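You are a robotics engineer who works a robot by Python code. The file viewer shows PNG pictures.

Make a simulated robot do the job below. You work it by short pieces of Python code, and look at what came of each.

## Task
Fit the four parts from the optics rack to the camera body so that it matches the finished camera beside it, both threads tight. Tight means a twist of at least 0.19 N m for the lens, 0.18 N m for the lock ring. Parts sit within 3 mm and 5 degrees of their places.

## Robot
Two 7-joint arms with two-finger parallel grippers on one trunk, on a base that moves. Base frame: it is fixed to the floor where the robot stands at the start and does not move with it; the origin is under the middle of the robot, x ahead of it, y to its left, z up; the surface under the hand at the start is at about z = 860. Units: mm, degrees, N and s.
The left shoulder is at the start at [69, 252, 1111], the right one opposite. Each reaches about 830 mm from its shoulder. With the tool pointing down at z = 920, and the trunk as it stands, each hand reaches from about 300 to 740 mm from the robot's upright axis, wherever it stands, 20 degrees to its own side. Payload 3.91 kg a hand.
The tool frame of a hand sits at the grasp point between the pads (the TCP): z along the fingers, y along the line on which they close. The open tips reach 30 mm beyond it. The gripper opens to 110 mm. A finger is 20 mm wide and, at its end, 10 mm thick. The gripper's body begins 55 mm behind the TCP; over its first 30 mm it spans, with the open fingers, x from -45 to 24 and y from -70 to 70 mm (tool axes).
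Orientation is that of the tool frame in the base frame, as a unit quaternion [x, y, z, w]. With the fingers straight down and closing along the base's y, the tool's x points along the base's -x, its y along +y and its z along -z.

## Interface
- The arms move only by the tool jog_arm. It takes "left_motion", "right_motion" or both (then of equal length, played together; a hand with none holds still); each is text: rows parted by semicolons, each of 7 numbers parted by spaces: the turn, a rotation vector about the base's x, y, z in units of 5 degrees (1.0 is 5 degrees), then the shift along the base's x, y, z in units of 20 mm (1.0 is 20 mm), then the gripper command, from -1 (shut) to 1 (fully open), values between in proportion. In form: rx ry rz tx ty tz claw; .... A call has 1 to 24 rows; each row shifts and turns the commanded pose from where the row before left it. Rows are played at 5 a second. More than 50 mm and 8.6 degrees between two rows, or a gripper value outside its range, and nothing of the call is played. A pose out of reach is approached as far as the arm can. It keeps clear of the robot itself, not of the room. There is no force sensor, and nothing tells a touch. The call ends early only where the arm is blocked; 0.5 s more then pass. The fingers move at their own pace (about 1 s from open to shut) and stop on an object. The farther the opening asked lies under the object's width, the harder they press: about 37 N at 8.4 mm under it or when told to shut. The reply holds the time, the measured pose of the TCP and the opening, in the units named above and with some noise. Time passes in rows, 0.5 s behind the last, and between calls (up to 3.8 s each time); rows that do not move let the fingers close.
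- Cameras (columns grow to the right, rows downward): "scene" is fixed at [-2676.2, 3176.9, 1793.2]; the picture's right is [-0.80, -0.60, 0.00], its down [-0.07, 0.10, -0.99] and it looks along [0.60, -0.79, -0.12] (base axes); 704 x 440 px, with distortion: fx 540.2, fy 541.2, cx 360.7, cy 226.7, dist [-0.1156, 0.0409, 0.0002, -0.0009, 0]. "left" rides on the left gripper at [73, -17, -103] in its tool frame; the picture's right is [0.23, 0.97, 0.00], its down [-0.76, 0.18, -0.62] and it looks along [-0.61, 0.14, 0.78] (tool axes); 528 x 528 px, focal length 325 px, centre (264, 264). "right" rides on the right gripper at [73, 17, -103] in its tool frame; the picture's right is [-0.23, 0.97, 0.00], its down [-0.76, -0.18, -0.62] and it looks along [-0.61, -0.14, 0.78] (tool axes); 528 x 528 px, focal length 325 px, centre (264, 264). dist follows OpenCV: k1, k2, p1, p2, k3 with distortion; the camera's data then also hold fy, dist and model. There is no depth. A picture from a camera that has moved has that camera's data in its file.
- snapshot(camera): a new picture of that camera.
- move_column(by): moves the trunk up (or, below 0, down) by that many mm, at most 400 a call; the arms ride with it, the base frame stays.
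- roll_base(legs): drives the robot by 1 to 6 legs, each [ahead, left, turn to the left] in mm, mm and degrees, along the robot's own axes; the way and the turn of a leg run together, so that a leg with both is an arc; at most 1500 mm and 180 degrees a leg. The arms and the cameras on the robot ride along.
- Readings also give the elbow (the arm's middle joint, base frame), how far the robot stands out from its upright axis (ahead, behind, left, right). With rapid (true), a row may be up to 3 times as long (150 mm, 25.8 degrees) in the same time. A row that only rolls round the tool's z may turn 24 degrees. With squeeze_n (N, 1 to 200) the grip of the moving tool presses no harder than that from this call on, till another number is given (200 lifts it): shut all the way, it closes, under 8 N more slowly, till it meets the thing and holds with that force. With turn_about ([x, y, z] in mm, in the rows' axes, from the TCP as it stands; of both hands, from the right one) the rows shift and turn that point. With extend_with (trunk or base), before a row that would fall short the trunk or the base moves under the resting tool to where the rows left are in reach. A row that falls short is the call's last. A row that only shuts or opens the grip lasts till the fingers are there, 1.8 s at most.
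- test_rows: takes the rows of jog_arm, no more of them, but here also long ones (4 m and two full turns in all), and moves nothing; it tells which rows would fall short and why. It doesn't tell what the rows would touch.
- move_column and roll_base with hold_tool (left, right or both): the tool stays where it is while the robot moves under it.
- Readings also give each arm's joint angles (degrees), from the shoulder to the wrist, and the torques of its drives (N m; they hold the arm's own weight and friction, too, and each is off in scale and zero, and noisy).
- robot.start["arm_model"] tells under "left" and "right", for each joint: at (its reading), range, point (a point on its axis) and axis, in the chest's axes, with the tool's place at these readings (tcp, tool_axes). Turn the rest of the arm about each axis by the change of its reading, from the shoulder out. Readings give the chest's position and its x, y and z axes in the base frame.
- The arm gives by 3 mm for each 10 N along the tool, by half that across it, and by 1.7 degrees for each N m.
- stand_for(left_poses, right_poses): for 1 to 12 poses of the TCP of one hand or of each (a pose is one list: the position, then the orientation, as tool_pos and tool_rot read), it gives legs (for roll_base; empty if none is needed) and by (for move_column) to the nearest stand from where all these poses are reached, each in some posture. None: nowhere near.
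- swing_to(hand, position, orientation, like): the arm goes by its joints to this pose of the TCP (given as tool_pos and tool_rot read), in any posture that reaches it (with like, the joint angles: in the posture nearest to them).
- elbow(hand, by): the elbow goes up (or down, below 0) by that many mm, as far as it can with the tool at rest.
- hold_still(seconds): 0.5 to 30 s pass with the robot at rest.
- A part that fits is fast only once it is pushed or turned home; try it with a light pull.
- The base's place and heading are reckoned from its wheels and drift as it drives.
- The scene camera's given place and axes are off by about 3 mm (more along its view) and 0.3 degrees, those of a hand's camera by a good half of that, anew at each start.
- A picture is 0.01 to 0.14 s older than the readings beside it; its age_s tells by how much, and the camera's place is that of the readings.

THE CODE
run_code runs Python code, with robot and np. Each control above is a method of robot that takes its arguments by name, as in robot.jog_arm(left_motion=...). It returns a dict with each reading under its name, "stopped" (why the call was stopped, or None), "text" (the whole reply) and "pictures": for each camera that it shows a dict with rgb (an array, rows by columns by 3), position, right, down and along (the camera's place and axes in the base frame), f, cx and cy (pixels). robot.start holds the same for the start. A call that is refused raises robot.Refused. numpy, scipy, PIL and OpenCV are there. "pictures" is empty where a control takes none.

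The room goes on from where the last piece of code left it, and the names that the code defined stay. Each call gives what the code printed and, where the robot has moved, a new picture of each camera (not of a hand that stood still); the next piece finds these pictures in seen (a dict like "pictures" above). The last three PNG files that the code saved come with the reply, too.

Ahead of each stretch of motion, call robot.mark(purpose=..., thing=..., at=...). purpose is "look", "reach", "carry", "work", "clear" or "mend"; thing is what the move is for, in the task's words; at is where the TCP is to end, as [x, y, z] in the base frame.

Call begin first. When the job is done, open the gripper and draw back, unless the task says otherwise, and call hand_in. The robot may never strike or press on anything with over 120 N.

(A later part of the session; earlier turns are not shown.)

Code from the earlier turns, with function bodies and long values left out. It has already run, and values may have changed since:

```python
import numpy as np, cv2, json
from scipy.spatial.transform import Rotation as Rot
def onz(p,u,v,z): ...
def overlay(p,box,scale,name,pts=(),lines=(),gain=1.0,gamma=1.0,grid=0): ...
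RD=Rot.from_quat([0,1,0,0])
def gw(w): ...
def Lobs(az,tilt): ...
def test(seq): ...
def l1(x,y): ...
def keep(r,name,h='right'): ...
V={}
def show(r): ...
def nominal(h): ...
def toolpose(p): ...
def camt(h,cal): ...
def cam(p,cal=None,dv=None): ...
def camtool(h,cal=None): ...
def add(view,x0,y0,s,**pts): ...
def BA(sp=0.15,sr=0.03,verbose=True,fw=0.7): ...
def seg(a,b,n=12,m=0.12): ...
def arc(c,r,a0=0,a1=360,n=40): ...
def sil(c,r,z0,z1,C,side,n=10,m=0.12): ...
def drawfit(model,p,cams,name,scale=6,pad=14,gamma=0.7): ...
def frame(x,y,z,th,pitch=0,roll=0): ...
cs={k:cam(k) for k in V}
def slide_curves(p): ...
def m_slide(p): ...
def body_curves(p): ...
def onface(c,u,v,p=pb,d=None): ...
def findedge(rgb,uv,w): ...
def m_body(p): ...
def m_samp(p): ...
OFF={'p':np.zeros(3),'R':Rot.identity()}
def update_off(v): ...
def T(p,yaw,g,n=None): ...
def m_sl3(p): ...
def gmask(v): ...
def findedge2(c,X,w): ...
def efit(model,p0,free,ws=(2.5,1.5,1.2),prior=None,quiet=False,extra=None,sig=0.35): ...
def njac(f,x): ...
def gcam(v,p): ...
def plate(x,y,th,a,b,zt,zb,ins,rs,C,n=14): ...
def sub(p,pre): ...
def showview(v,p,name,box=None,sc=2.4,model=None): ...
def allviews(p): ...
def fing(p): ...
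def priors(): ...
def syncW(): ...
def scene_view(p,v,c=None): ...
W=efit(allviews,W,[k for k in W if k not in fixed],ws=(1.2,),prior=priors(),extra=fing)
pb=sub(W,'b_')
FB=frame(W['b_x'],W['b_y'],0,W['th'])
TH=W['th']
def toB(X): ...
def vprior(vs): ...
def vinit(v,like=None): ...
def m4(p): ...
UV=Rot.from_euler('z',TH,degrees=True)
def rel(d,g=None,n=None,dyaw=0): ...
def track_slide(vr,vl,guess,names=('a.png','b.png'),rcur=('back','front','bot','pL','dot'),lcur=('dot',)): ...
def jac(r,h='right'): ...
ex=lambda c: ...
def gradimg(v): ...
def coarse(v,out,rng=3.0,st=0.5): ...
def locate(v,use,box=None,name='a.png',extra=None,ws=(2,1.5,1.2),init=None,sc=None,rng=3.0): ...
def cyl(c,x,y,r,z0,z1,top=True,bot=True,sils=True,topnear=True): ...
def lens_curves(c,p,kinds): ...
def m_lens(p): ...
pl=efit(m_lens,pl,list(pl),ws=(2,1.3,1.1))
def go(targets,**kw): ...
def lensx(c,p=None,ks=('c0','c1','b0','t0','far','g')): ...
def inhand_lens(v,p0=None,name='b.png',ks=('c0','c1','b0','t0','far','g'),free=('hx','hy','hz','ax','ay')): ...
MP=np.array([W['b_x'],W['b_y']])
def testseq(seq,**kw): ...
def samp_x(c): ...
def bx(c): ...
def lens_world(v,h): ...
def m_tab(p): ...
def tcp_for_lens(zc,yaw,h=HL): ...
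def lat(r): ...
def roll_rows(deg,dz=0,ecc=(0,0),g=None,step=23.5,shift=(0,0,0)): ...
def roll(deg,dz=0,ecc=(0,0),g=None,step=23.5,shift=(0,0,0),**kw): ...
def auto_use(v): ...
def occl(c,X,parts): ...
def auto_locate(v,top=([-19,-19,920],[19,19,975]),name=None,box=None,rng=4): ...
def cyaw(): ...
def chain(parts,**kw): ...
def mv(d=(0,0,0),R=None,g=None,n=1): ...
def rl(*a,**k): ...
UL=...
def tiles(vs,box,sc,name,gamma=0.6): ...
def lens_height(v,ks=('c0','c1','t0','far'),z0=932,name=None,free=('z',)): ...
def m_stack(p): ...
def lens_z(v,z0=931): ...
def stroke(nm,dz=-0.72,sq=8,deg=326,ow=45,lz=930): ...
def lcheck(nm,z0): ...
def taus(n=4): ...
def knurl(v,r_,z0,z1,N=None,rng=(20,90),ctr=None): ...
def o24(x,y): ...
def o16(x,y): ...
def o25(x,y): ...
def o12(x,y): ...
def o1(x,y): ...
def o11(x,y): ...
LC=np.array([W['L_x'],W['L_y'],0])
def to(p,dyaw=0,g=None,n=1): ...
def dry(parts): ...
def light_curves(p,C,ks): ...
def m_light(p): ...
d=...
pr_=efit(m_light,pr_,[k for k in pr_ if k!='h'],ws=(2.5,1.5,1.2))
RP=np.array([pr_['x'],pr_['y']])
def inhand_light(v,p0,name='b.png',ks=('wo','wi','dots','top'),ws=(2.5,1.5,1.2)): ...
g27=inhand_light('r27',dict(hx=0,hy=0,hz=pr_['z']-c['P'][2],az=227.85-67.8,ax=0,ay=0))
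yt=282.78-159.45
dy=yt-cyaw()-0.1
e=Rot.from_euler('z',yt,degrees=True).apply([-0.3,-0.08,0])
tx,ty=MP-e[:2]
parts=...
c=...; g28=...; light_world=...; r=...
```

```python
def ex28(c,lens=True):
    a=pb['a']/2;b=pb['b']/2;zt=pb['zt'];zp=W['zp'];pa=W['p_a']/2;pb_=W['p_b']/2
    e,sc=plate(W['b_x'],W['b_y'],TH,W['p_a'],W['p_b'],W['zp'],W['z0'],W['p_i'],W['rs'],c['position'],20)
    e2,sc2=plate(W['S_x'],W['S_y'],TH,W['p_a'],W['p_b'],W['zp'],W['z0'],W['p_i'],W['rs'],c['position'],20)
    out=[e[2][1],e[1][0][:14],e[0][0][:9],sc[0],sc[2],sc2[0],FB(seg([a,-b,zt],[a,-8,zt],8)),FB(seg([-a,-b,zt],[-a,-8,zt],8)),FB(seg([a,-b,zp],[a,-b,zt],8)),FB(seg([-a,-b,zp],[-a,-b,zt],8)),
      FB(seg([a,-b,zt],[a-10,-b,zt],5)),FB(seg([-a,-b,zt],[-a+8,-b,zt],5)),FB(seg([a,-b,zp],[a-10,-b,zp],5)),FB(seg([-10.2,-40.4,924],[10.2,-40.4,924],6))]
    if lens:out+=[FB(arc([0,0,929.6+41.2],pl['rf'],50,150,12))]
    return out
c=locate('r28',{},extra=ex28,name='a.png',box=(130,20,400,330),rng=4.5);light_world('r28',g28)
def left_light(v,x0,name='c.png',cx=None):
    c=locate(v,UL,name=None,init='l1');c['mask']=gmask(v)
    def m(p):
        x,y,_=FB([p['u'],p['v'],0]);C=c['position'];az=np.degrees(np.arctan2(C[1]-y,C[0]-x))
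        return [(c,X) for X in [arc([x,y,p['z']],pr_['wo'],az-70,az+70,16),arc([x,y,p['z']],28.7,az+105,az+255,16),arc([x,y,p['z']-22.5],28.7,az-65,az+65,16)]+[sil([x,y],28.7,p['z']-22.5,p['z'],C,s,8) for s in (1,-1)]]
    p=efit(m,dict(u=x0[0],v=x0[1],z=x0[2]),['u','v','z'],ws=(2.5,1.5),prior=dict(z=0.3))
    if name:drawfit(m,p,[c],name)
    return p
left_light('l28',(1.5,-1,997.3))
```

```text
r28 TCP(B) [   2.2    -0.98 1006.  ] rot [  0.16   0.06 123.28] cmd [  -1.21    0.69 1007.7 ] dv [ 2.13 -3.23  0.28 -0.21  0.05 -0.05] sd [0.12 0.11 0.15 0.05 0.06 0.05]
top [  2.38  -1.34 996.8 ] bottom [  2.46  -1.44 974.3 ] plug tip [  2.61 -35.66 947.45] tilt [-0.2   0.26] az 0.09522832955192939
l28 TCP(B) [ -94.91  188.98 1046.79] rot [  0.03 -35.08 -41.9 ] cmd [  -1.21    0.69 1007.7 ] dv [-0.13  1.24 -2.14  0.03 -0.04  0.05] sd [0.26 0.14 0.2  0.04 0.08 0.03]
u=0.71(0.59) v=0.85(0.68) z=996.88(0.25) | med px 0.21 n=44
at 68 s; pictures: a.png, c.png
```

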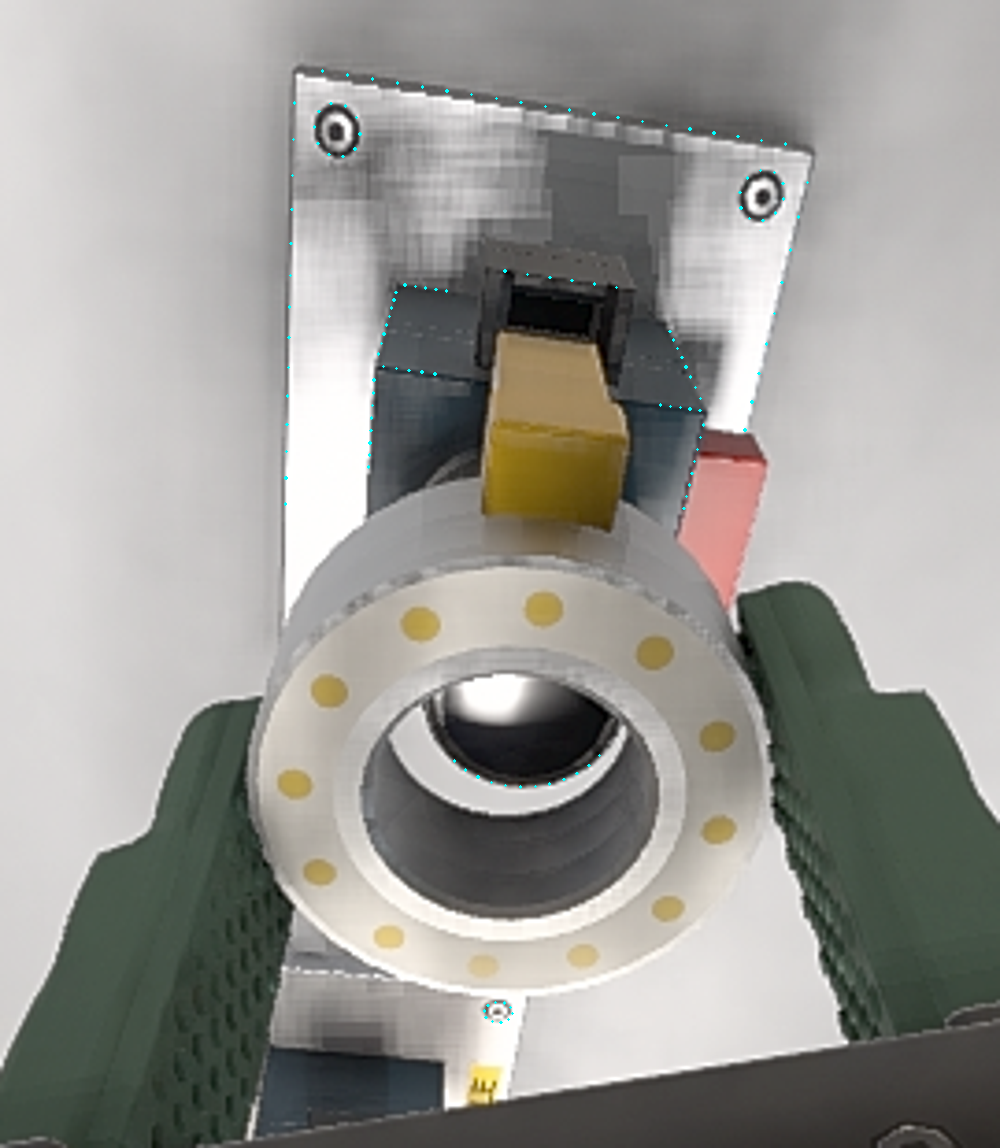

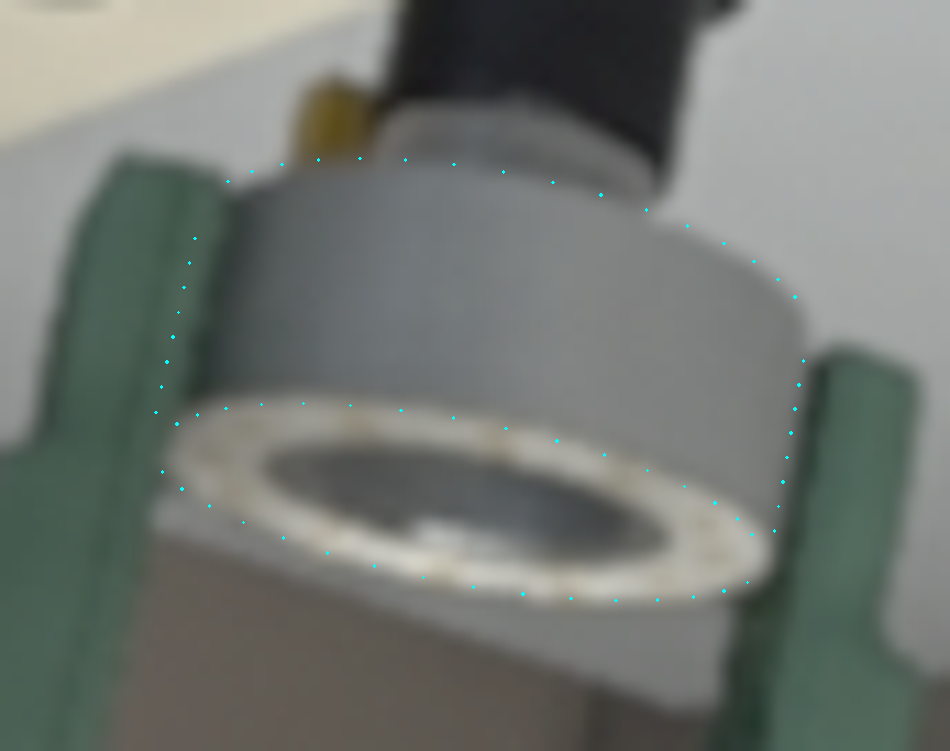

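```python
robot.mark(purpose='work',thing='ring light',at=[MP[0],MP[1],972])
r=chain([mv((-2.2,1.25,-1.5),n=1),mv((0,0,-8),n=2)])
keep(r,'r29');keep(r,'l29','left')
c=locate('r29',{},extra=ex28,name='a.png',box=(130,20,400,330),rng=4.5);g29=inhand_light('r29',g28,name=None);light_world('r29',g29)
```

```text
t 69.2 stopped None | pos [541.9, 108.6, 997.7] rot(err,yaw) [  0.11  -0.2  123.18] w 57.3
   q [121.7, -12.1, -78.9, 52.9, -93.8, 100.2, 121.7] tau [25.3, 0.87, 9.45, 0.62, -0.03, -0.09, -0.1]
  lateral force by arm (u,v) [0.07 0.24] tau7 -0.1 tau1,3 25.3 9.45
r29 TCP(B) [ -1.04  -0.05 997.89] rot [  0.15  -0.02 123.25] cmd [ -3.41   1.94 998.2 ] dv [ 2.28 -2.26 -0.61 -0.17 -0.02  0.05] sd [0.12 0.1  0.16 0.05 0.06 0.05]
hx=-0.38(0.06) hy=-0.07(0.02) hz=-9.21(0.09) az=159.56(0.07) ax=-0.26(0.14) ay=0.24(0.13) | med px 0.11 n=169
top [ -0.87  -0.39 988.69] bottom [ -0.8   -0.46 966.19] plug tip [ -0.69 -34.64 939.29] tilt [-0.18  0.17] az 0.027664003412553484
at 69 s; pictures: scene, right, a.png
```

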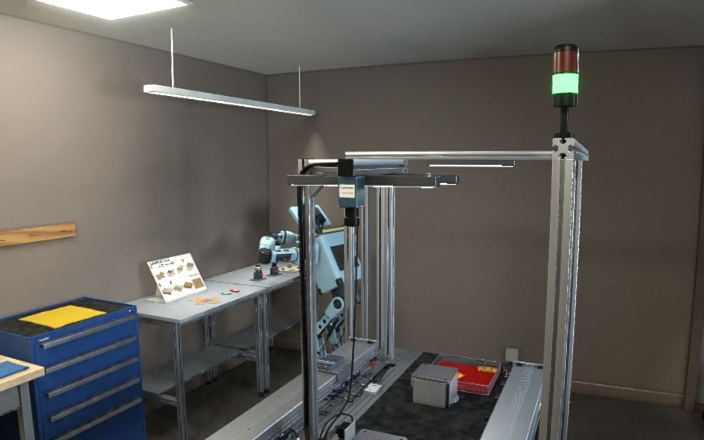

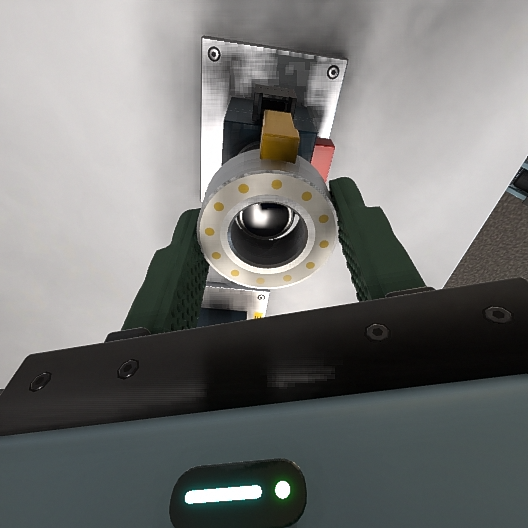

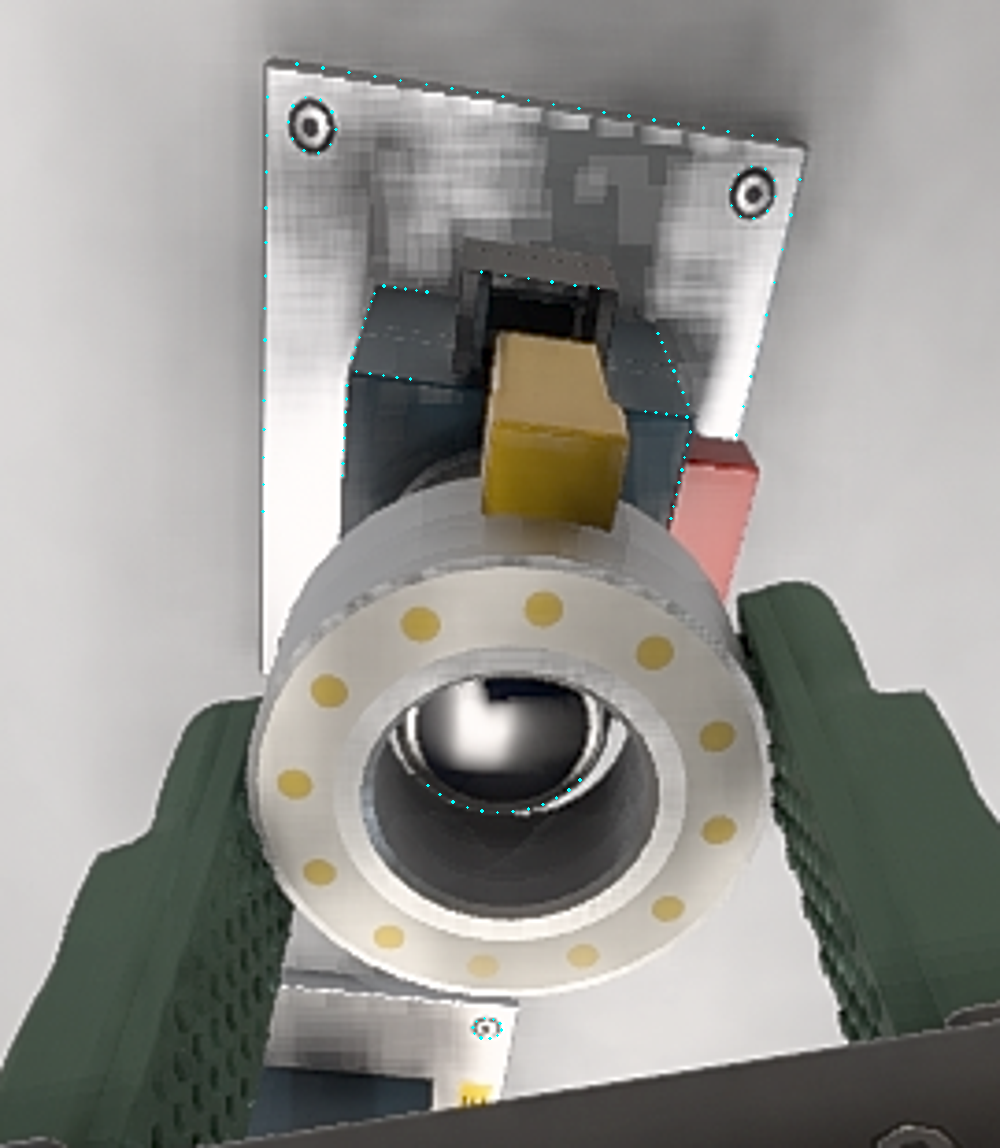

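```python
r=chain([mv((0.6,0.4,-2),n=1),mv((0,0,-8),n=3)])
keep(r,'r30')
c=locate('r30',{},extra=ex28,name='a.png',box=(130,20,400,330),rng=4.5);g30=inhand_light('r30',g29,name=None);light_world('r30',g30)
```

```text
t 70.4 stopped None | pos [543.6, 108.4, 989.2] rot(err,yaw) [  0.11  -0.2  123.18] w 57.3
   q [120.9, -12.1, -79.4, 53.0, -94.3, 99.5, 121.7] tau [25.06, 0.76, 9.26, 0.84, -0.03, -0.12, -0.04]
  lateral force by arm (u,v) [0.15 0.35] tau7 -0.04 tau1,3 25.06 9.26
r30 TCP(B) [ -0.12   0.69 989.42] rot [  0.27   0.06 123.26] cmd [ -2.81   2.34 988.2 ] dv [ 0.74 -1.53 -0.07 -0.19 -0.02  0.05] sd [0.11 0.09 0.13 0.05 0.06 0.05]
hx=-0.39(0.06) hy=-0.07(0.02) hz=-9.19(0.09) az=159.58(0.07) ax=-0.25(0.14) ay=0.26(0.13) | med px 0.10 n=169
top [  0.04   0.33 980.22] bottom [  0.08   0.21 957.72] plug tip [  0.16 -34.03 930.9 ] tilt [-0.1  0.3] az 0.057716327013636715
at 70 s; pictures: scene, right, a.png
```

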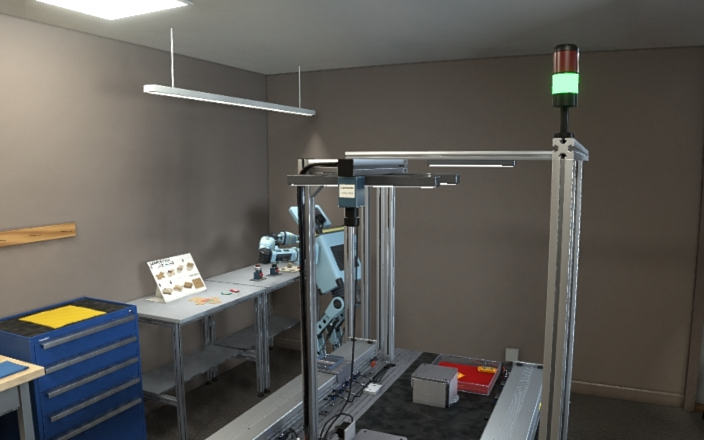

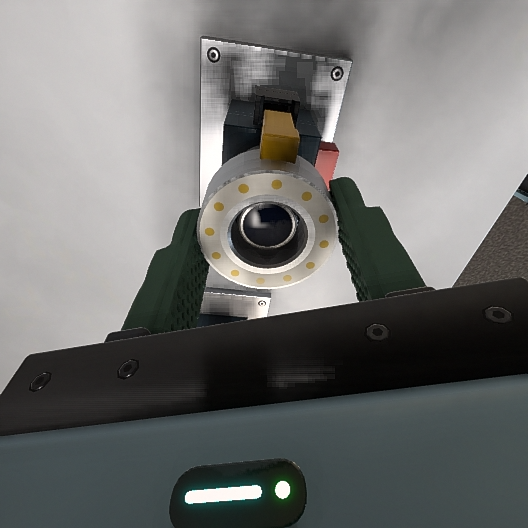

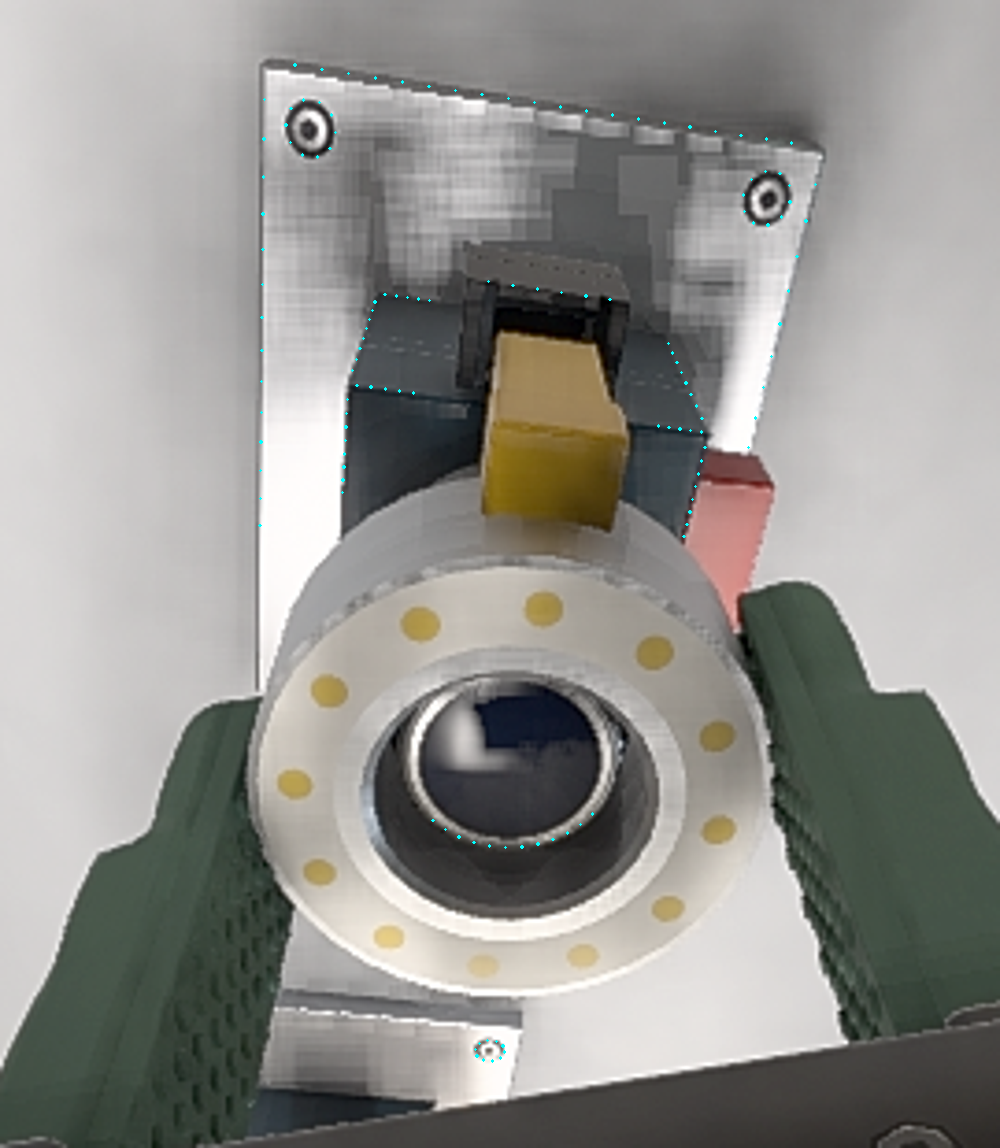

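```python
r=chain([mv((0,-0.1,-10),n=3),mv((0,0,-8.5),n=3)])
keep(r,'r31');keep(r,'l31','left')
c=locate('r31',{},extra=ex28,name='a.png',box=(130,20,400,330),rng=4.5);g31=inhand_light('r31',g30,name=None);light_world('r31',g31)
overlay(V['l31'],(145,120,295,290),5,'c.png',gamma=0.7)
```

```text
t 71.8 stopped None | pos [543.2, 109.0, 973.2] rot(err,yaw) [  0.11  -0.2  123.18] w 57.3
   q [119.4, -11.8, -80.3, 53.7, -95.1, 98.1, 122.0] tau [20.56, -2.38, 7.24, 0.38, 0.29, -0.08, -0.08]
  lateral force by arm (u,v) [-1.13  1.1 ] tau7 -0.08 tau1,3 20.56 7.24
r31 TCP(B) [ -0.36   0.78 973.04] rot [  0.08   0.24 123.17] cmd [ -2.81   2.24 969.7 ] dv [ 1.43 -1.74 -0.06 -0.11 -0.21 -0.09] sd [0.09 0.1  0.14 0.06 0.06 0.06]
hx=-0.38(0.06) hy=-0.08(0.02) hz=-9.22(0.09) az=159.61(0.07) ax=-0.18(0.14) ay=0.25(0.13) | med px 0.10 n=172
top [ -0.16   0.41 963.82] bottom [ -0.05   0.25 941.32] plug tip [  0.07 -34.05 914.58] tilt [-0.26  0.42] az -0.003282982806126711
at 72 s; pictures: scene, right, a.png, c.png
```

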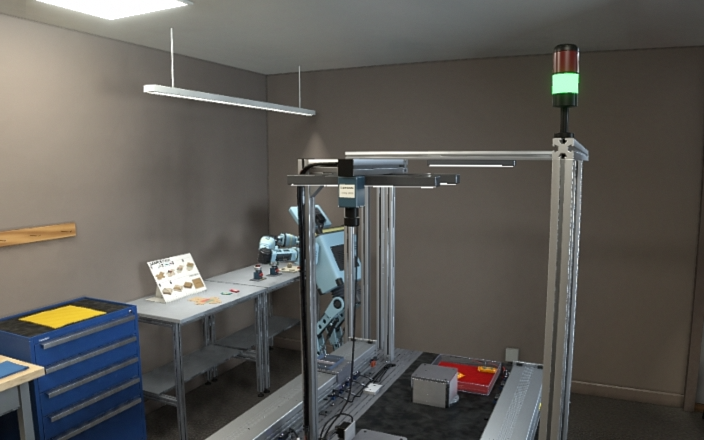

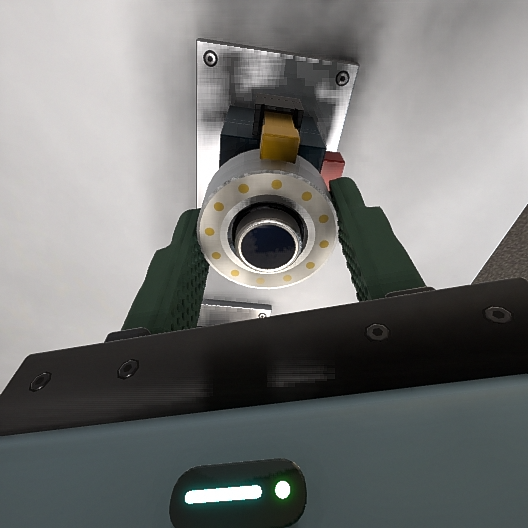

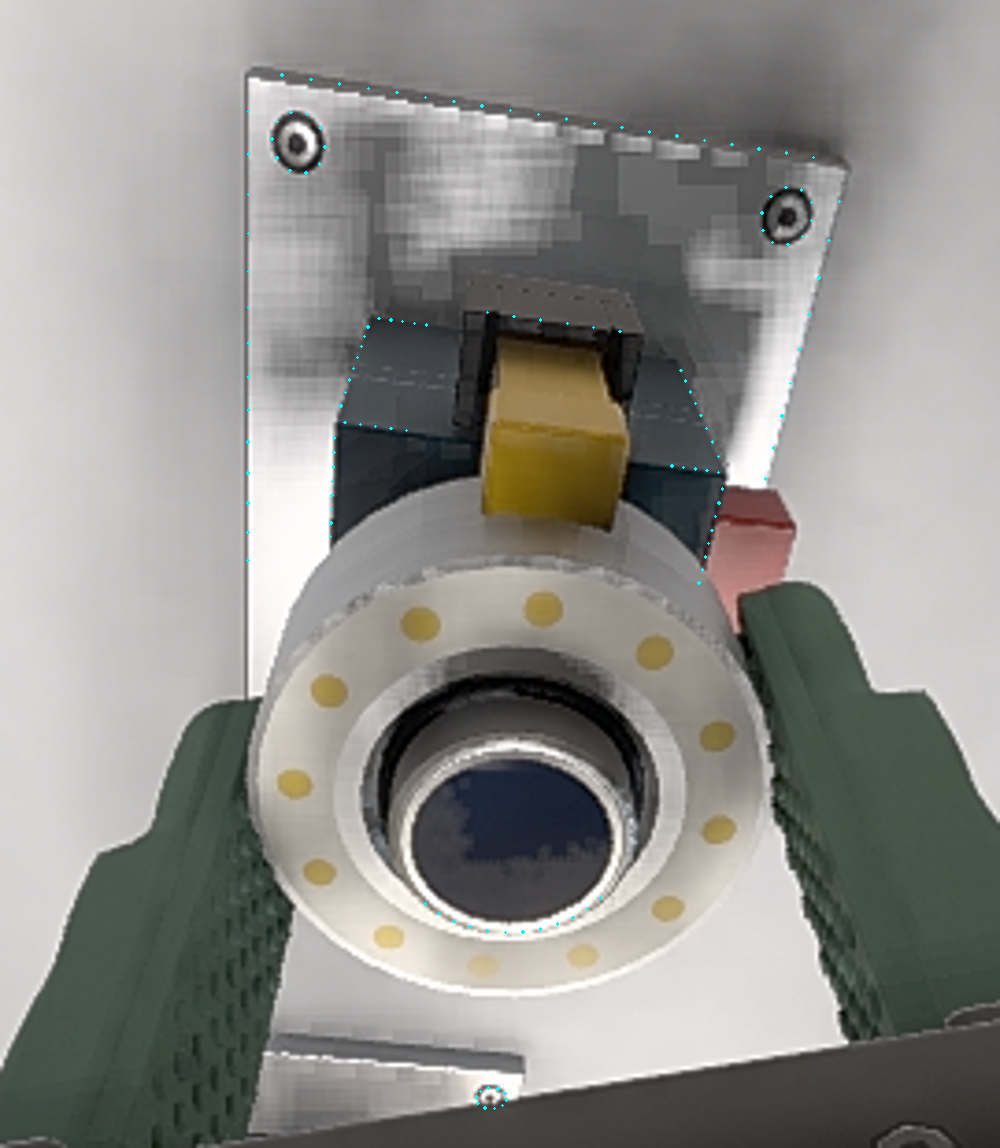

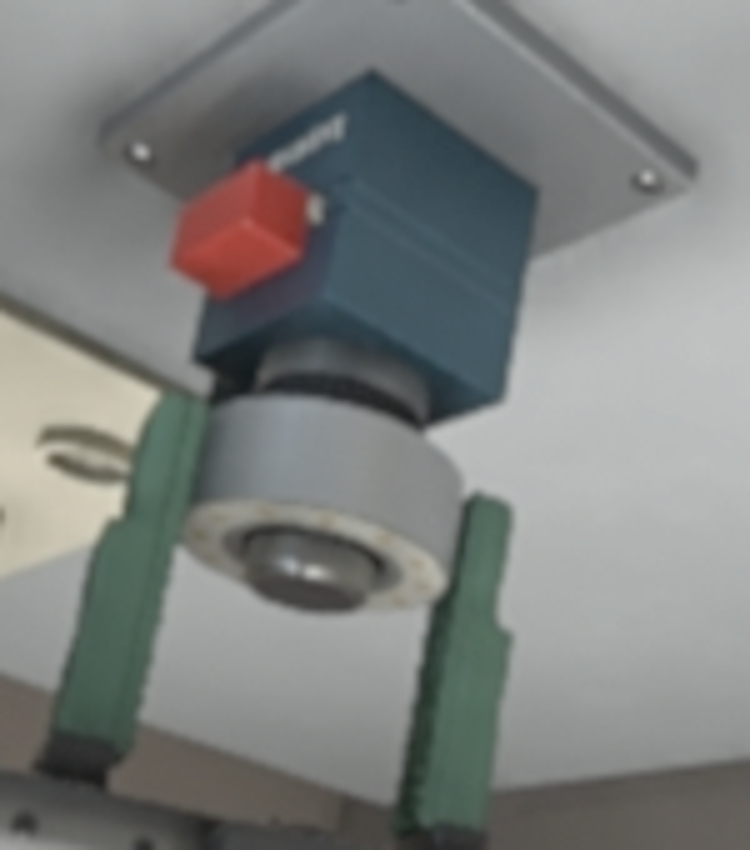

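```python
r=chain([mv((0.15,-0.15,-3.5),n=3)])
keep(r,'r32');keep(r,'l32','left')
c=locate('r32',{},extra=ex28,name=None,rng=4.5);g32=inhand_light('r32',g31,name=None);light_world('r32',g32)
left_light('l32',(0,0,963.5))
```

```text
t 72.6 stopped None | pos [543.2, 109.0, 973.1] rot(err,yaw) [  0.11  -0.2  123.18] w 57.3
   q [119.3, -11.9, -80.3, 53.6, -95.1, 98.1, 121.9] tau [15.32, -2.48, 4.32, 0.31, 0.4, -0.04, -0.12]
  lateral force by arm (u,v) [-1.65  1.27] tau7 -0.12 tau1,3 15.32 4.32
r32 TCP(B) [ -0.4    0.8  972.95] rot [  0.04   0.24 123.18] cmd [ -2.66   2.09 966.2 ] dv [ 1.45 -1.68 -0.08 -0.12 -0.22 -0.09] sd [0.09 0.11 0.14 0.06 0.06 0.06]
hx=-0.40(0.06) hy=-0.07(0.02) hz=-9.19(0.09) az=159.60(0.07) ax=-0.20(0.14) ay=0.27(0.13) | med px 0.11 n=172
top [ -0.19   0.41 963.76] bottom [ -0.06   0.25 941.27] plug tip [  0.08 -34.05 914.52] tilt [-0.32  0.42] az -0.00788044258170828
l32 TCP(B) [ -95.3   188.89 1046.93] rot [  0.01 -35.05 -41.88] cmd [ -2.66   2.09 966.2 ] dv [ 0.13  0.77 -0.89  0.01 -0.05  0.13] sd [0.27 0.14 0.21 0.04 0.08 0.03]
u=-1.41(0.41) v=2.53(0.55) z=963.54(0.27) | med px 0.23 n=42
at 73 s; pictures: scene, c.png
```

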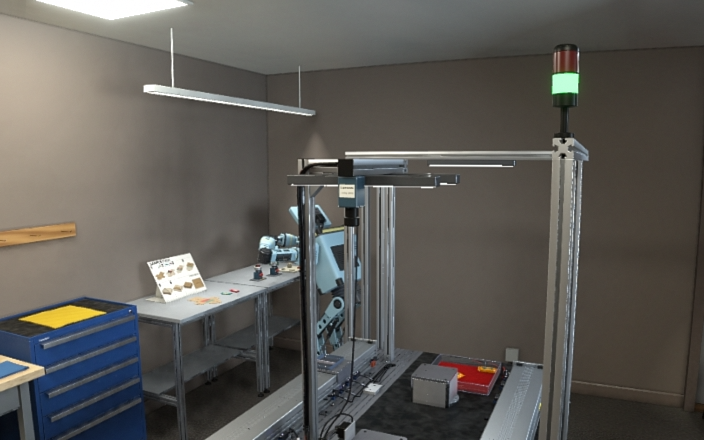

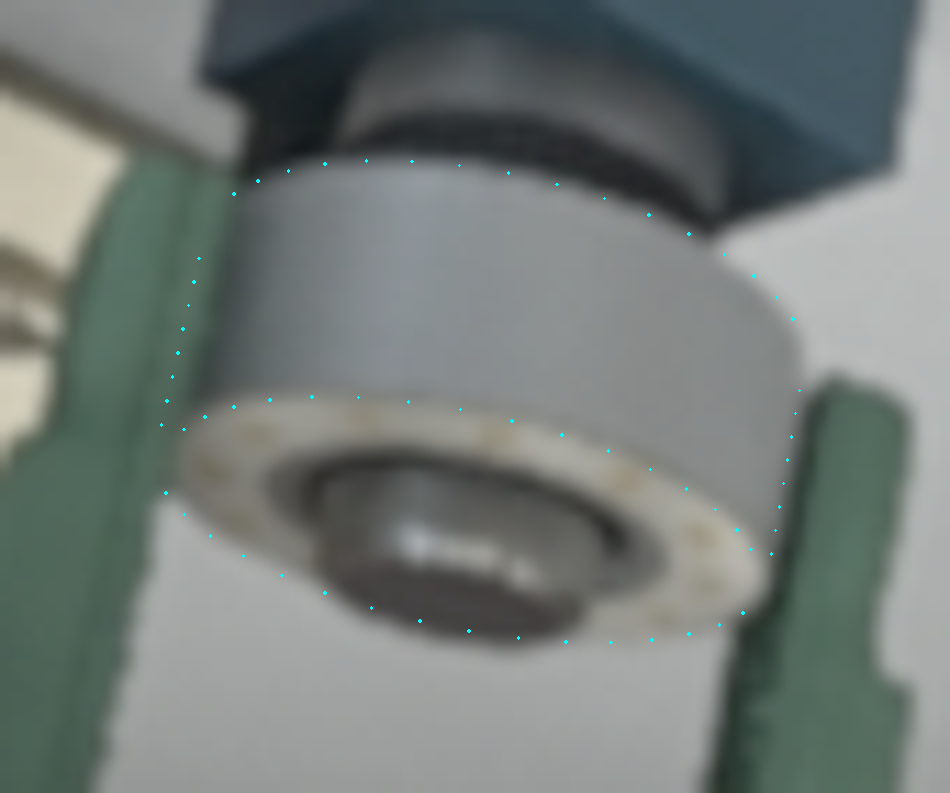

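```python
OFF['p']=np.array([1.2,-0.2,0.0])
NP=np.array([W['N_x'],W['N_y']]);dy=26-(cyaw()-360)
up=[mv((0,0,6)),mv(g=gw(72)),mv((0,0,18),g=gw(72)),mv((0,0,26),g=gw(72))]
trav=[to([MP[0]+3,MP[1]-60,1020],dy*3/12,gw(66),3),to([NP[0],NP[1]+25,965],dy*7/12,gw(58),7),to([NP[0],NP[1],932],dy*2/12,gw(56),2)]
if dry(up+trav+[to([NP[0],NP[1],898],0,None,2)]):
    robot.mark(purpose='clear',thing='ring light',at=[MP[0],MP[1],1016])
    r=chain(up)
    keep(r,'r33')
    robot.mark(purpose='reach',thing='lock ring',at=[NP[0],NP[1],932])
    r=chain(trav,rapid=True)
    keep(r,'r34');keep(r,'l34','left')
    overlay(V['l34'],(150,0,510,270),3.4,'b.png',gamma=0.7)
    c=locate('r34',dict(rack=[(2,0),(1,0),(3,0)],near=True,obj='r'),name='a.png',rng=4.5);update_off('r34')
```

```text
18 every row is in reach
t 74.0 stopped None | pos [542.0, 107.8, 1016.9] rot(err,yaw) [  0.67  -0.03 123.18] w 72.3
   q [123.7, -13.0, -78.1, 50.8, -92.7, 101.9, 120.9] tau [25.14, 0.24, 8.83, -0.02, 0.01, 0.09, -0.13]
  lateral force by arm (u,v) [-0.59 -0.29] tau7 -0.13 tau1,3 25.14 8.83
t 77.3 stopped None | pos [551.8, -203.1, 931.1] rot(err,yaw) [ 0.45 -0.1  26.35] w 55.8
   q [112.6, 38.0, -79.8, 92.6, -94.3, 96.3, -152.3] tau [24.91, 0.64, 12.43, 0.64, 0.06, 0.07, -0.06]
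  lateral force by arm (u,v) [-0.71  0.05] tau7 -0.06 tau1,3 24.91 12.43
r34 TCP(B) [ -60.73 -304.18  931.86] rot [ 0.28 -0.21 26.26] cmd [ -61.28 -303.85  932.  ] dv [ 0.82 -0.8  -0.67 -0.03 -0.21  0.  ] sd [0.13 0.09 0.11 0.06 0.12 0.03]
actual [ 552.64 -204.08  931.86] [ 0.28 -0.21 26.26] off [ 0.62 -0.21 -0.14] [ 0.34 -0.07  0.26]
at 77 s; pictures: scene, right, b.png, a.png
```

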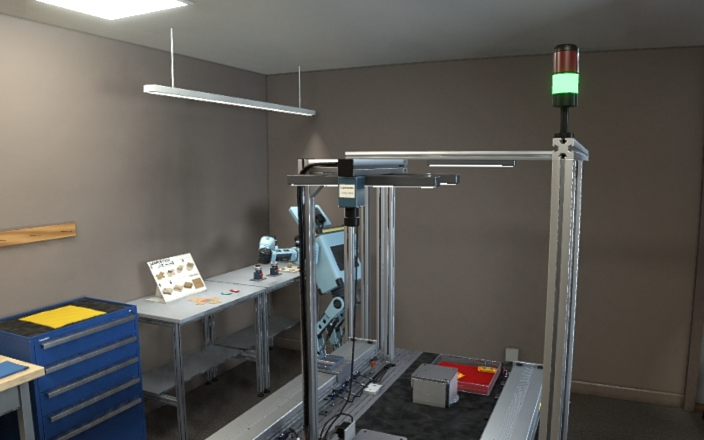

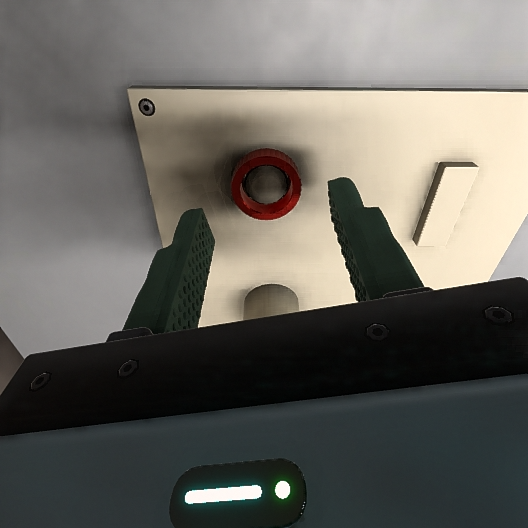

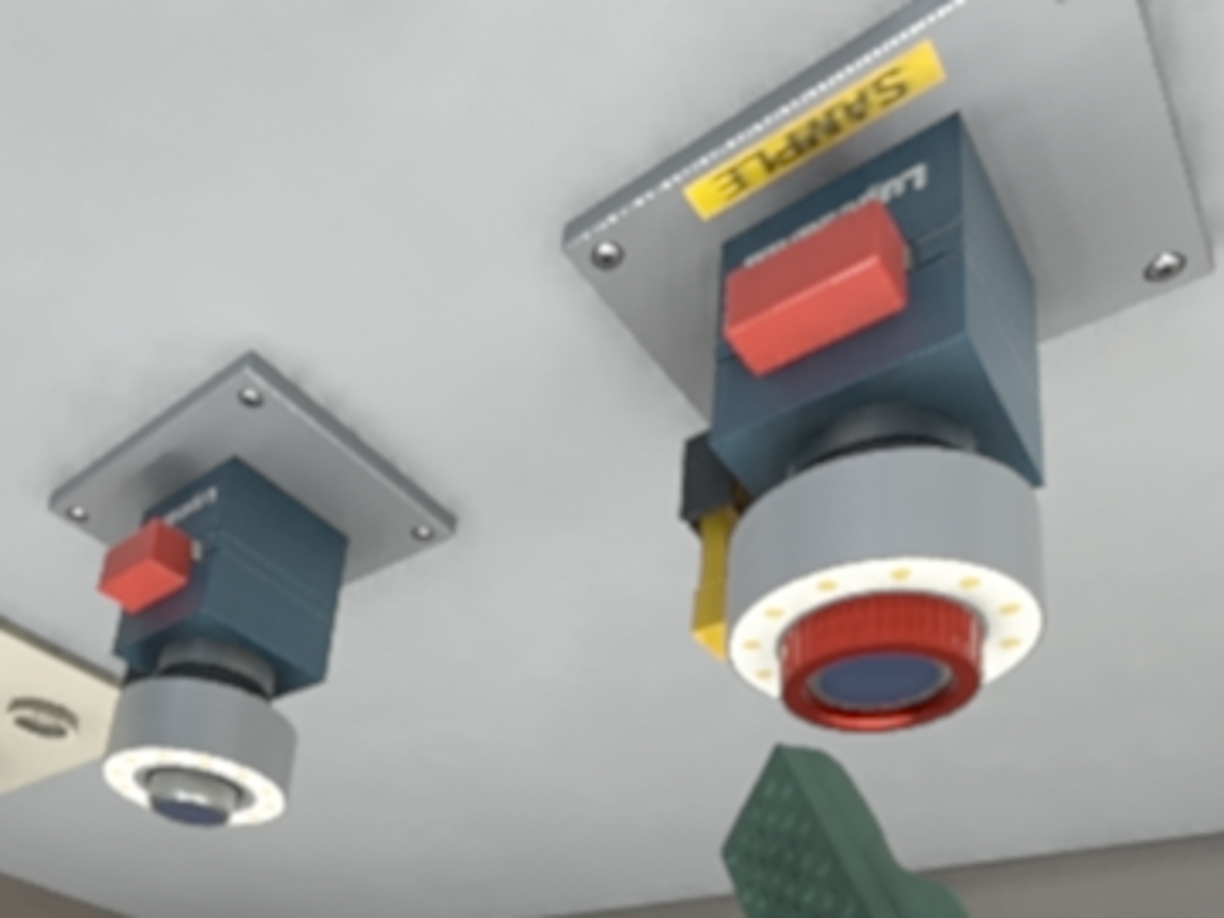

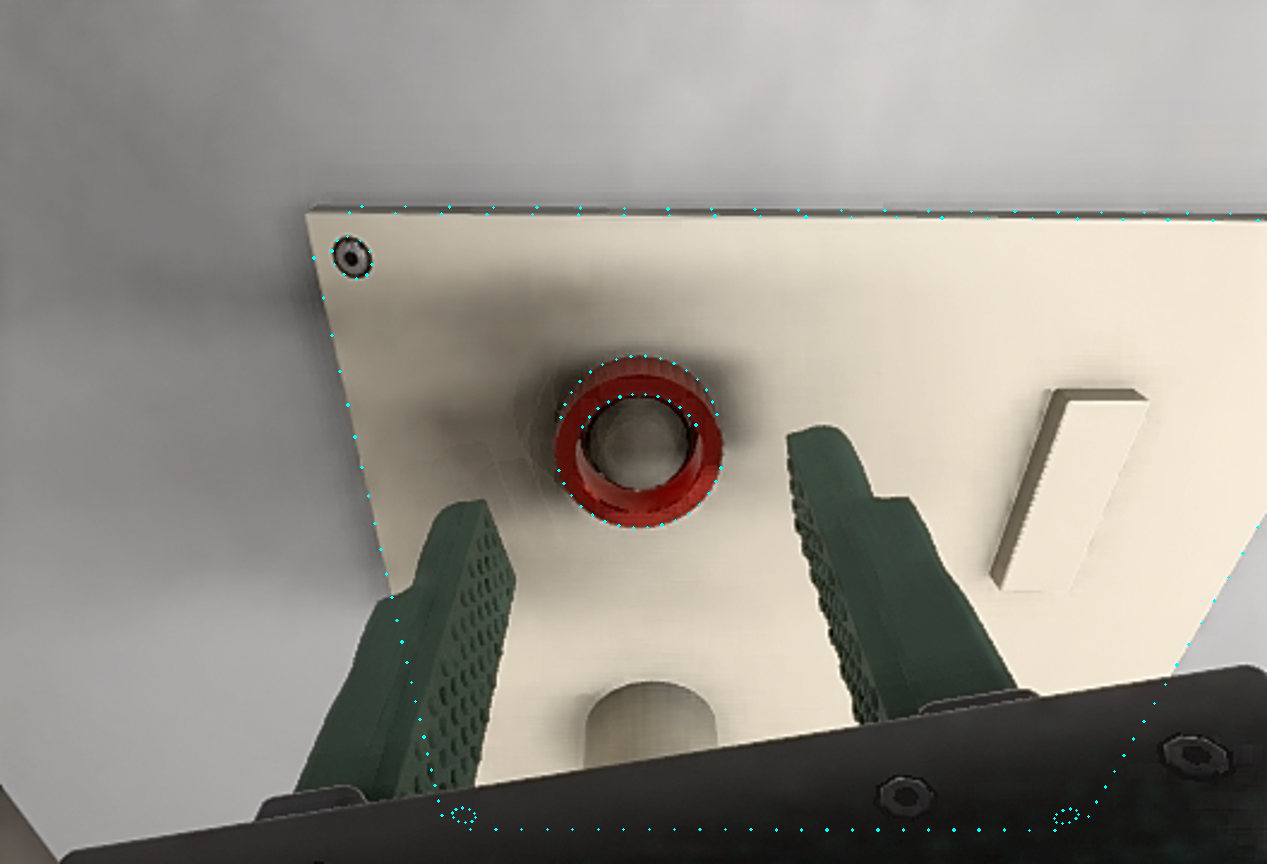

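```python
robot.mark(purpose='reach',thing='lock ring',at=[NP[0],NP[1],898])
OFF['p']=np.array([0.6,-0.1,0.3])
r=chain([to([NP[0],NP[1],908],0,gw(48),2),to([NP[0],NP[1],898],0,gw(46),2),mv(g=-1)],squeeze_n=12)
keep(r,'r35')
c=locate('r35',dict(rack=[(2,0),(3,0)],near=True),name='a.png',rng=4.5);update_off('r35')
RG=dict(r=18.0,ri=13.79,h=10.5)
def inhand_ring(v,p0,name='b.png',free=('hx','hy','hz','ax','ay'),ws=(2.5,1.5,1.2)):
    ct=camtool('right');ct['rgb']=V[v]['rgb'];ct['mask']=gmask(v);az=167
    def m(p):
        Rl=Rot.from_euler('xy',[p['ax'],p['ay']],degrees=True);o=[0,0,0]
        cur=[arc(o,RG['r'],az+110,az+250,16),arc(o,RG['r'],az-65,az+65,14),arc(o,RG['ri'],az-65,az+65,14),arc(o,RG['ri'],az+110,az+250,14),arc([0,0,-RG['h']],RG['r'],az-65,az+65,14)]
        return [(ct,RD.inv().apply(Rl.apply(X)+[p['hx'],p['hy'],p['hz']])) for X in cur]
    p=efit(m,p0,list(free),ws=ws,prior=dict(ax=(0,0.7),ay=(0,0.7),hz=0.5))
    if name:drawfit(m,p,[ct],name,gamma=0.6)
    return p
n35=inhand_ring('r35',dict(hx=0,hy=0,hz=W['N_z']-c['P'][2],ax=0,ay=0))
```

```text
t 79.8 stopped None | pos [553.6, -201.5, 898.1] rot(err,yaw) [ 0.33 -0.08 26.13] w 34.6
   q [109.6, 37.7, -81.1, 91.9, -96.9, 93.2, -152.7] tau [23.33, -0.19, 10.38, 0.83, 0.05, 0.06, -0.05]
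  lateral force by arm (u,v) [-0.65  0.05] tau7 -0.05 tau1,3 23.33 10.38
r35 TCP(B) [ -58.4  -304.13  898.46] rot [ 0.22 -0.16 26.06] cmd [ -60.72 -304.08  897.7 ] dv [ 0.54 -1.35  0.43 -0.03 -0.09 -0.01] sd [0.16 0.21 0.51 0.14 0.1  0.04]
actual [ 554.9  -203.51  898.46] [ 0.22 -0.16 26.06] off [2.27 0.46 0.76] [ 0.26 -0.05  0.06]
hx=-1.72(0.13) hy=-0.23(0.05) hz=-21.20(0.25) ax=-0.11(0.36) ay=0.65(0.30) | med px 0.18 n=71
at 80 s; pictures: scene, right, a.png, b.png
```

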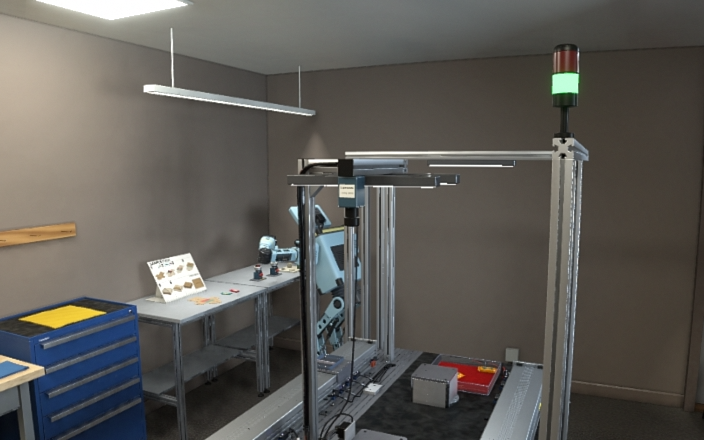

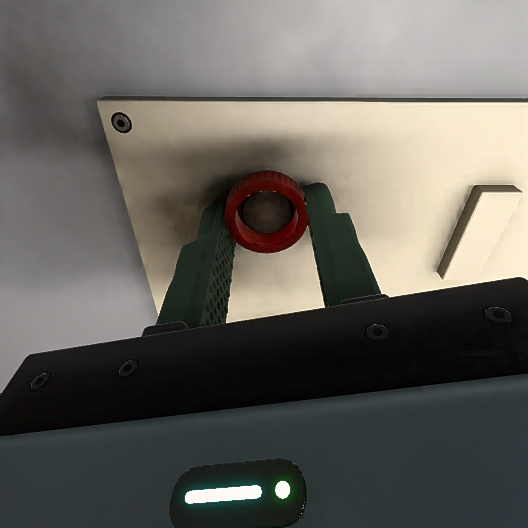

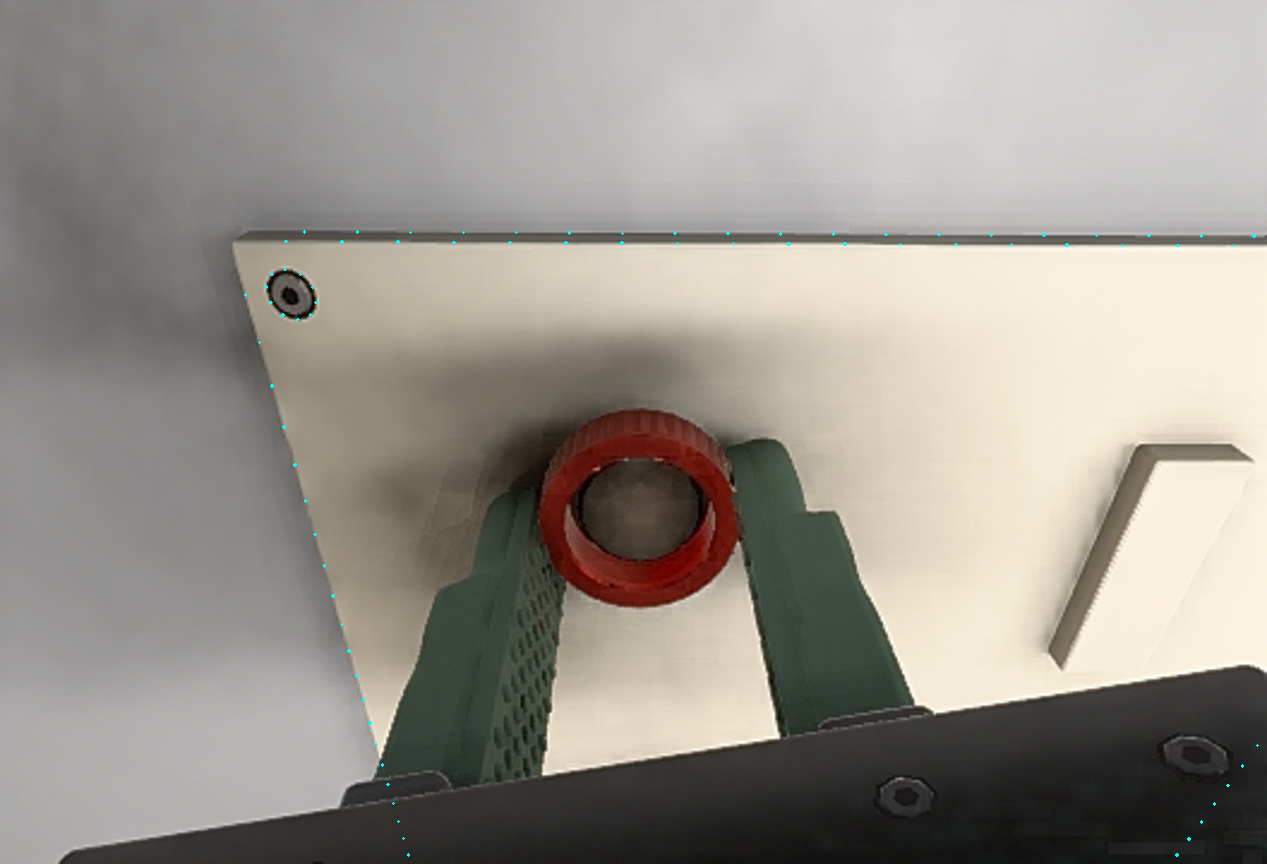

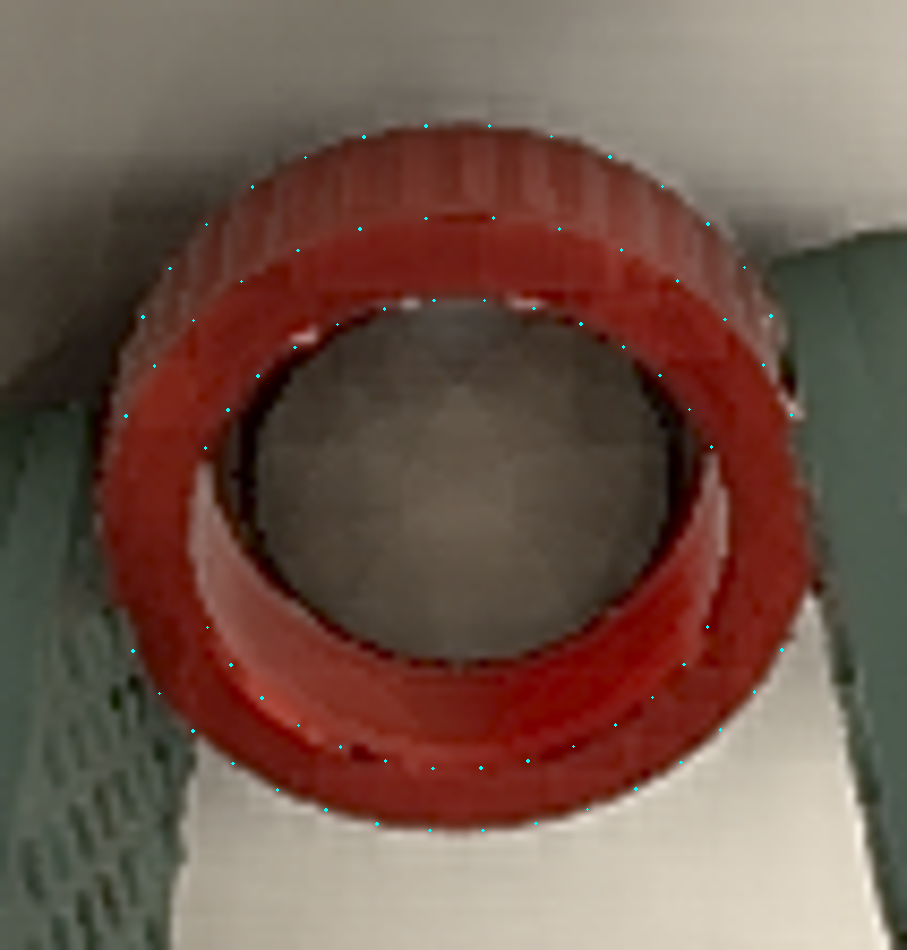

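```python
OFF['p']=np.array([1.2,-0.8,0.0])
e=Rot.from_euler('z',52,degrees=True).apply([-1.7,-0.2,0]);tx,ty=MP-e[:2]
parts=[mv((0,0,14),n=1),to([NP[0],NP[1]+15,950],3,None,1),to([NP[0]-2,NP[1]+130,1015],9,None,3),to([tx,ty-20,1018],12,None,4),to([tx,ty,1013],2,None,1),to([tx,ty,1006.5],0,None,1)]
if dry(parts):
    robot.mark(purpose='carry',thing='lock ring',at=[tx,ty,1006])
    r=chain(parts);keep(r,'r36');keep(r,'l36','left')
    TOP=([-27,-38,938],[27,27,965])
    def ring_world(v,n):
        c=cam(v);Rl=c['Q']*RD.inv();Rg=Rl*Rot.from_euler('xy',[n['ax'],n['ay']],degrees=True);P=c['P']+Rl.apply([n['hx'],n['hy'],n['hz']])
        print('ring top',toB(P),'bottom',toB(P+Rg.apply([0,0,-10.5])),'tilt',np.degrees(UV.inv().apply(Rg.apply([0,0,1]))[:2]),'tool tilt',np.degrees(UV.inv().apply(c['Q'].apply([0,0,-1]))[:2]))
    c=auto_locate('r36',top=TOP,name='a.png',box=(130,20,400,330),rng=4.5)
    n36=inhand_ring('r36',n35,name=None);ring_world('r36',n36)
    overlay(V['l36'],(160,160,280,300),6,'c.png',gamma=0.7)
```

```text
11 every row is in reach
t 82.4 stopped None | pos [544.5, 110.6, 1005.8] rot(err,yaw) [ 0.26 -0.25 52.21] w 34.6
   q [126.0, -12.6, -83.1, 51.0, -88.0, 98.2, -167.9] tau [25.12, 2.37, 9.19, 0.06, -0.08, -0.06, -0.03]
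  lateral force by arm (u,v) [ 0.17 -0.02] tau7 -0.03 tau1,3 25.12 9.19
r36 TCP(B) [   1.59    1.84 1006.21] rot [ 0.46 -0.08 52.17] cmd [   0.2     2.28 1006.5 ] dv [ 0.66 -2.74  0.07  0.1   0.25  0.08] sd [0.12 0.11 0.08 0.04 0.06 0.03]
hx=-1.88(0.15) hy=-0.13(0.06) hz=-20.80(0.27) ax=-0.14(0.37) ay=1.08(0.30) | med px 0.23 n=70
ring top [  0.14   0.69 985.41] bottom [ -0.04   0.62 974.91] tilt [0.98 0.39] tool tilt [ 0.23 -0.4 ]
at 82 s; pictures: scene, right, a.png, c.png
```

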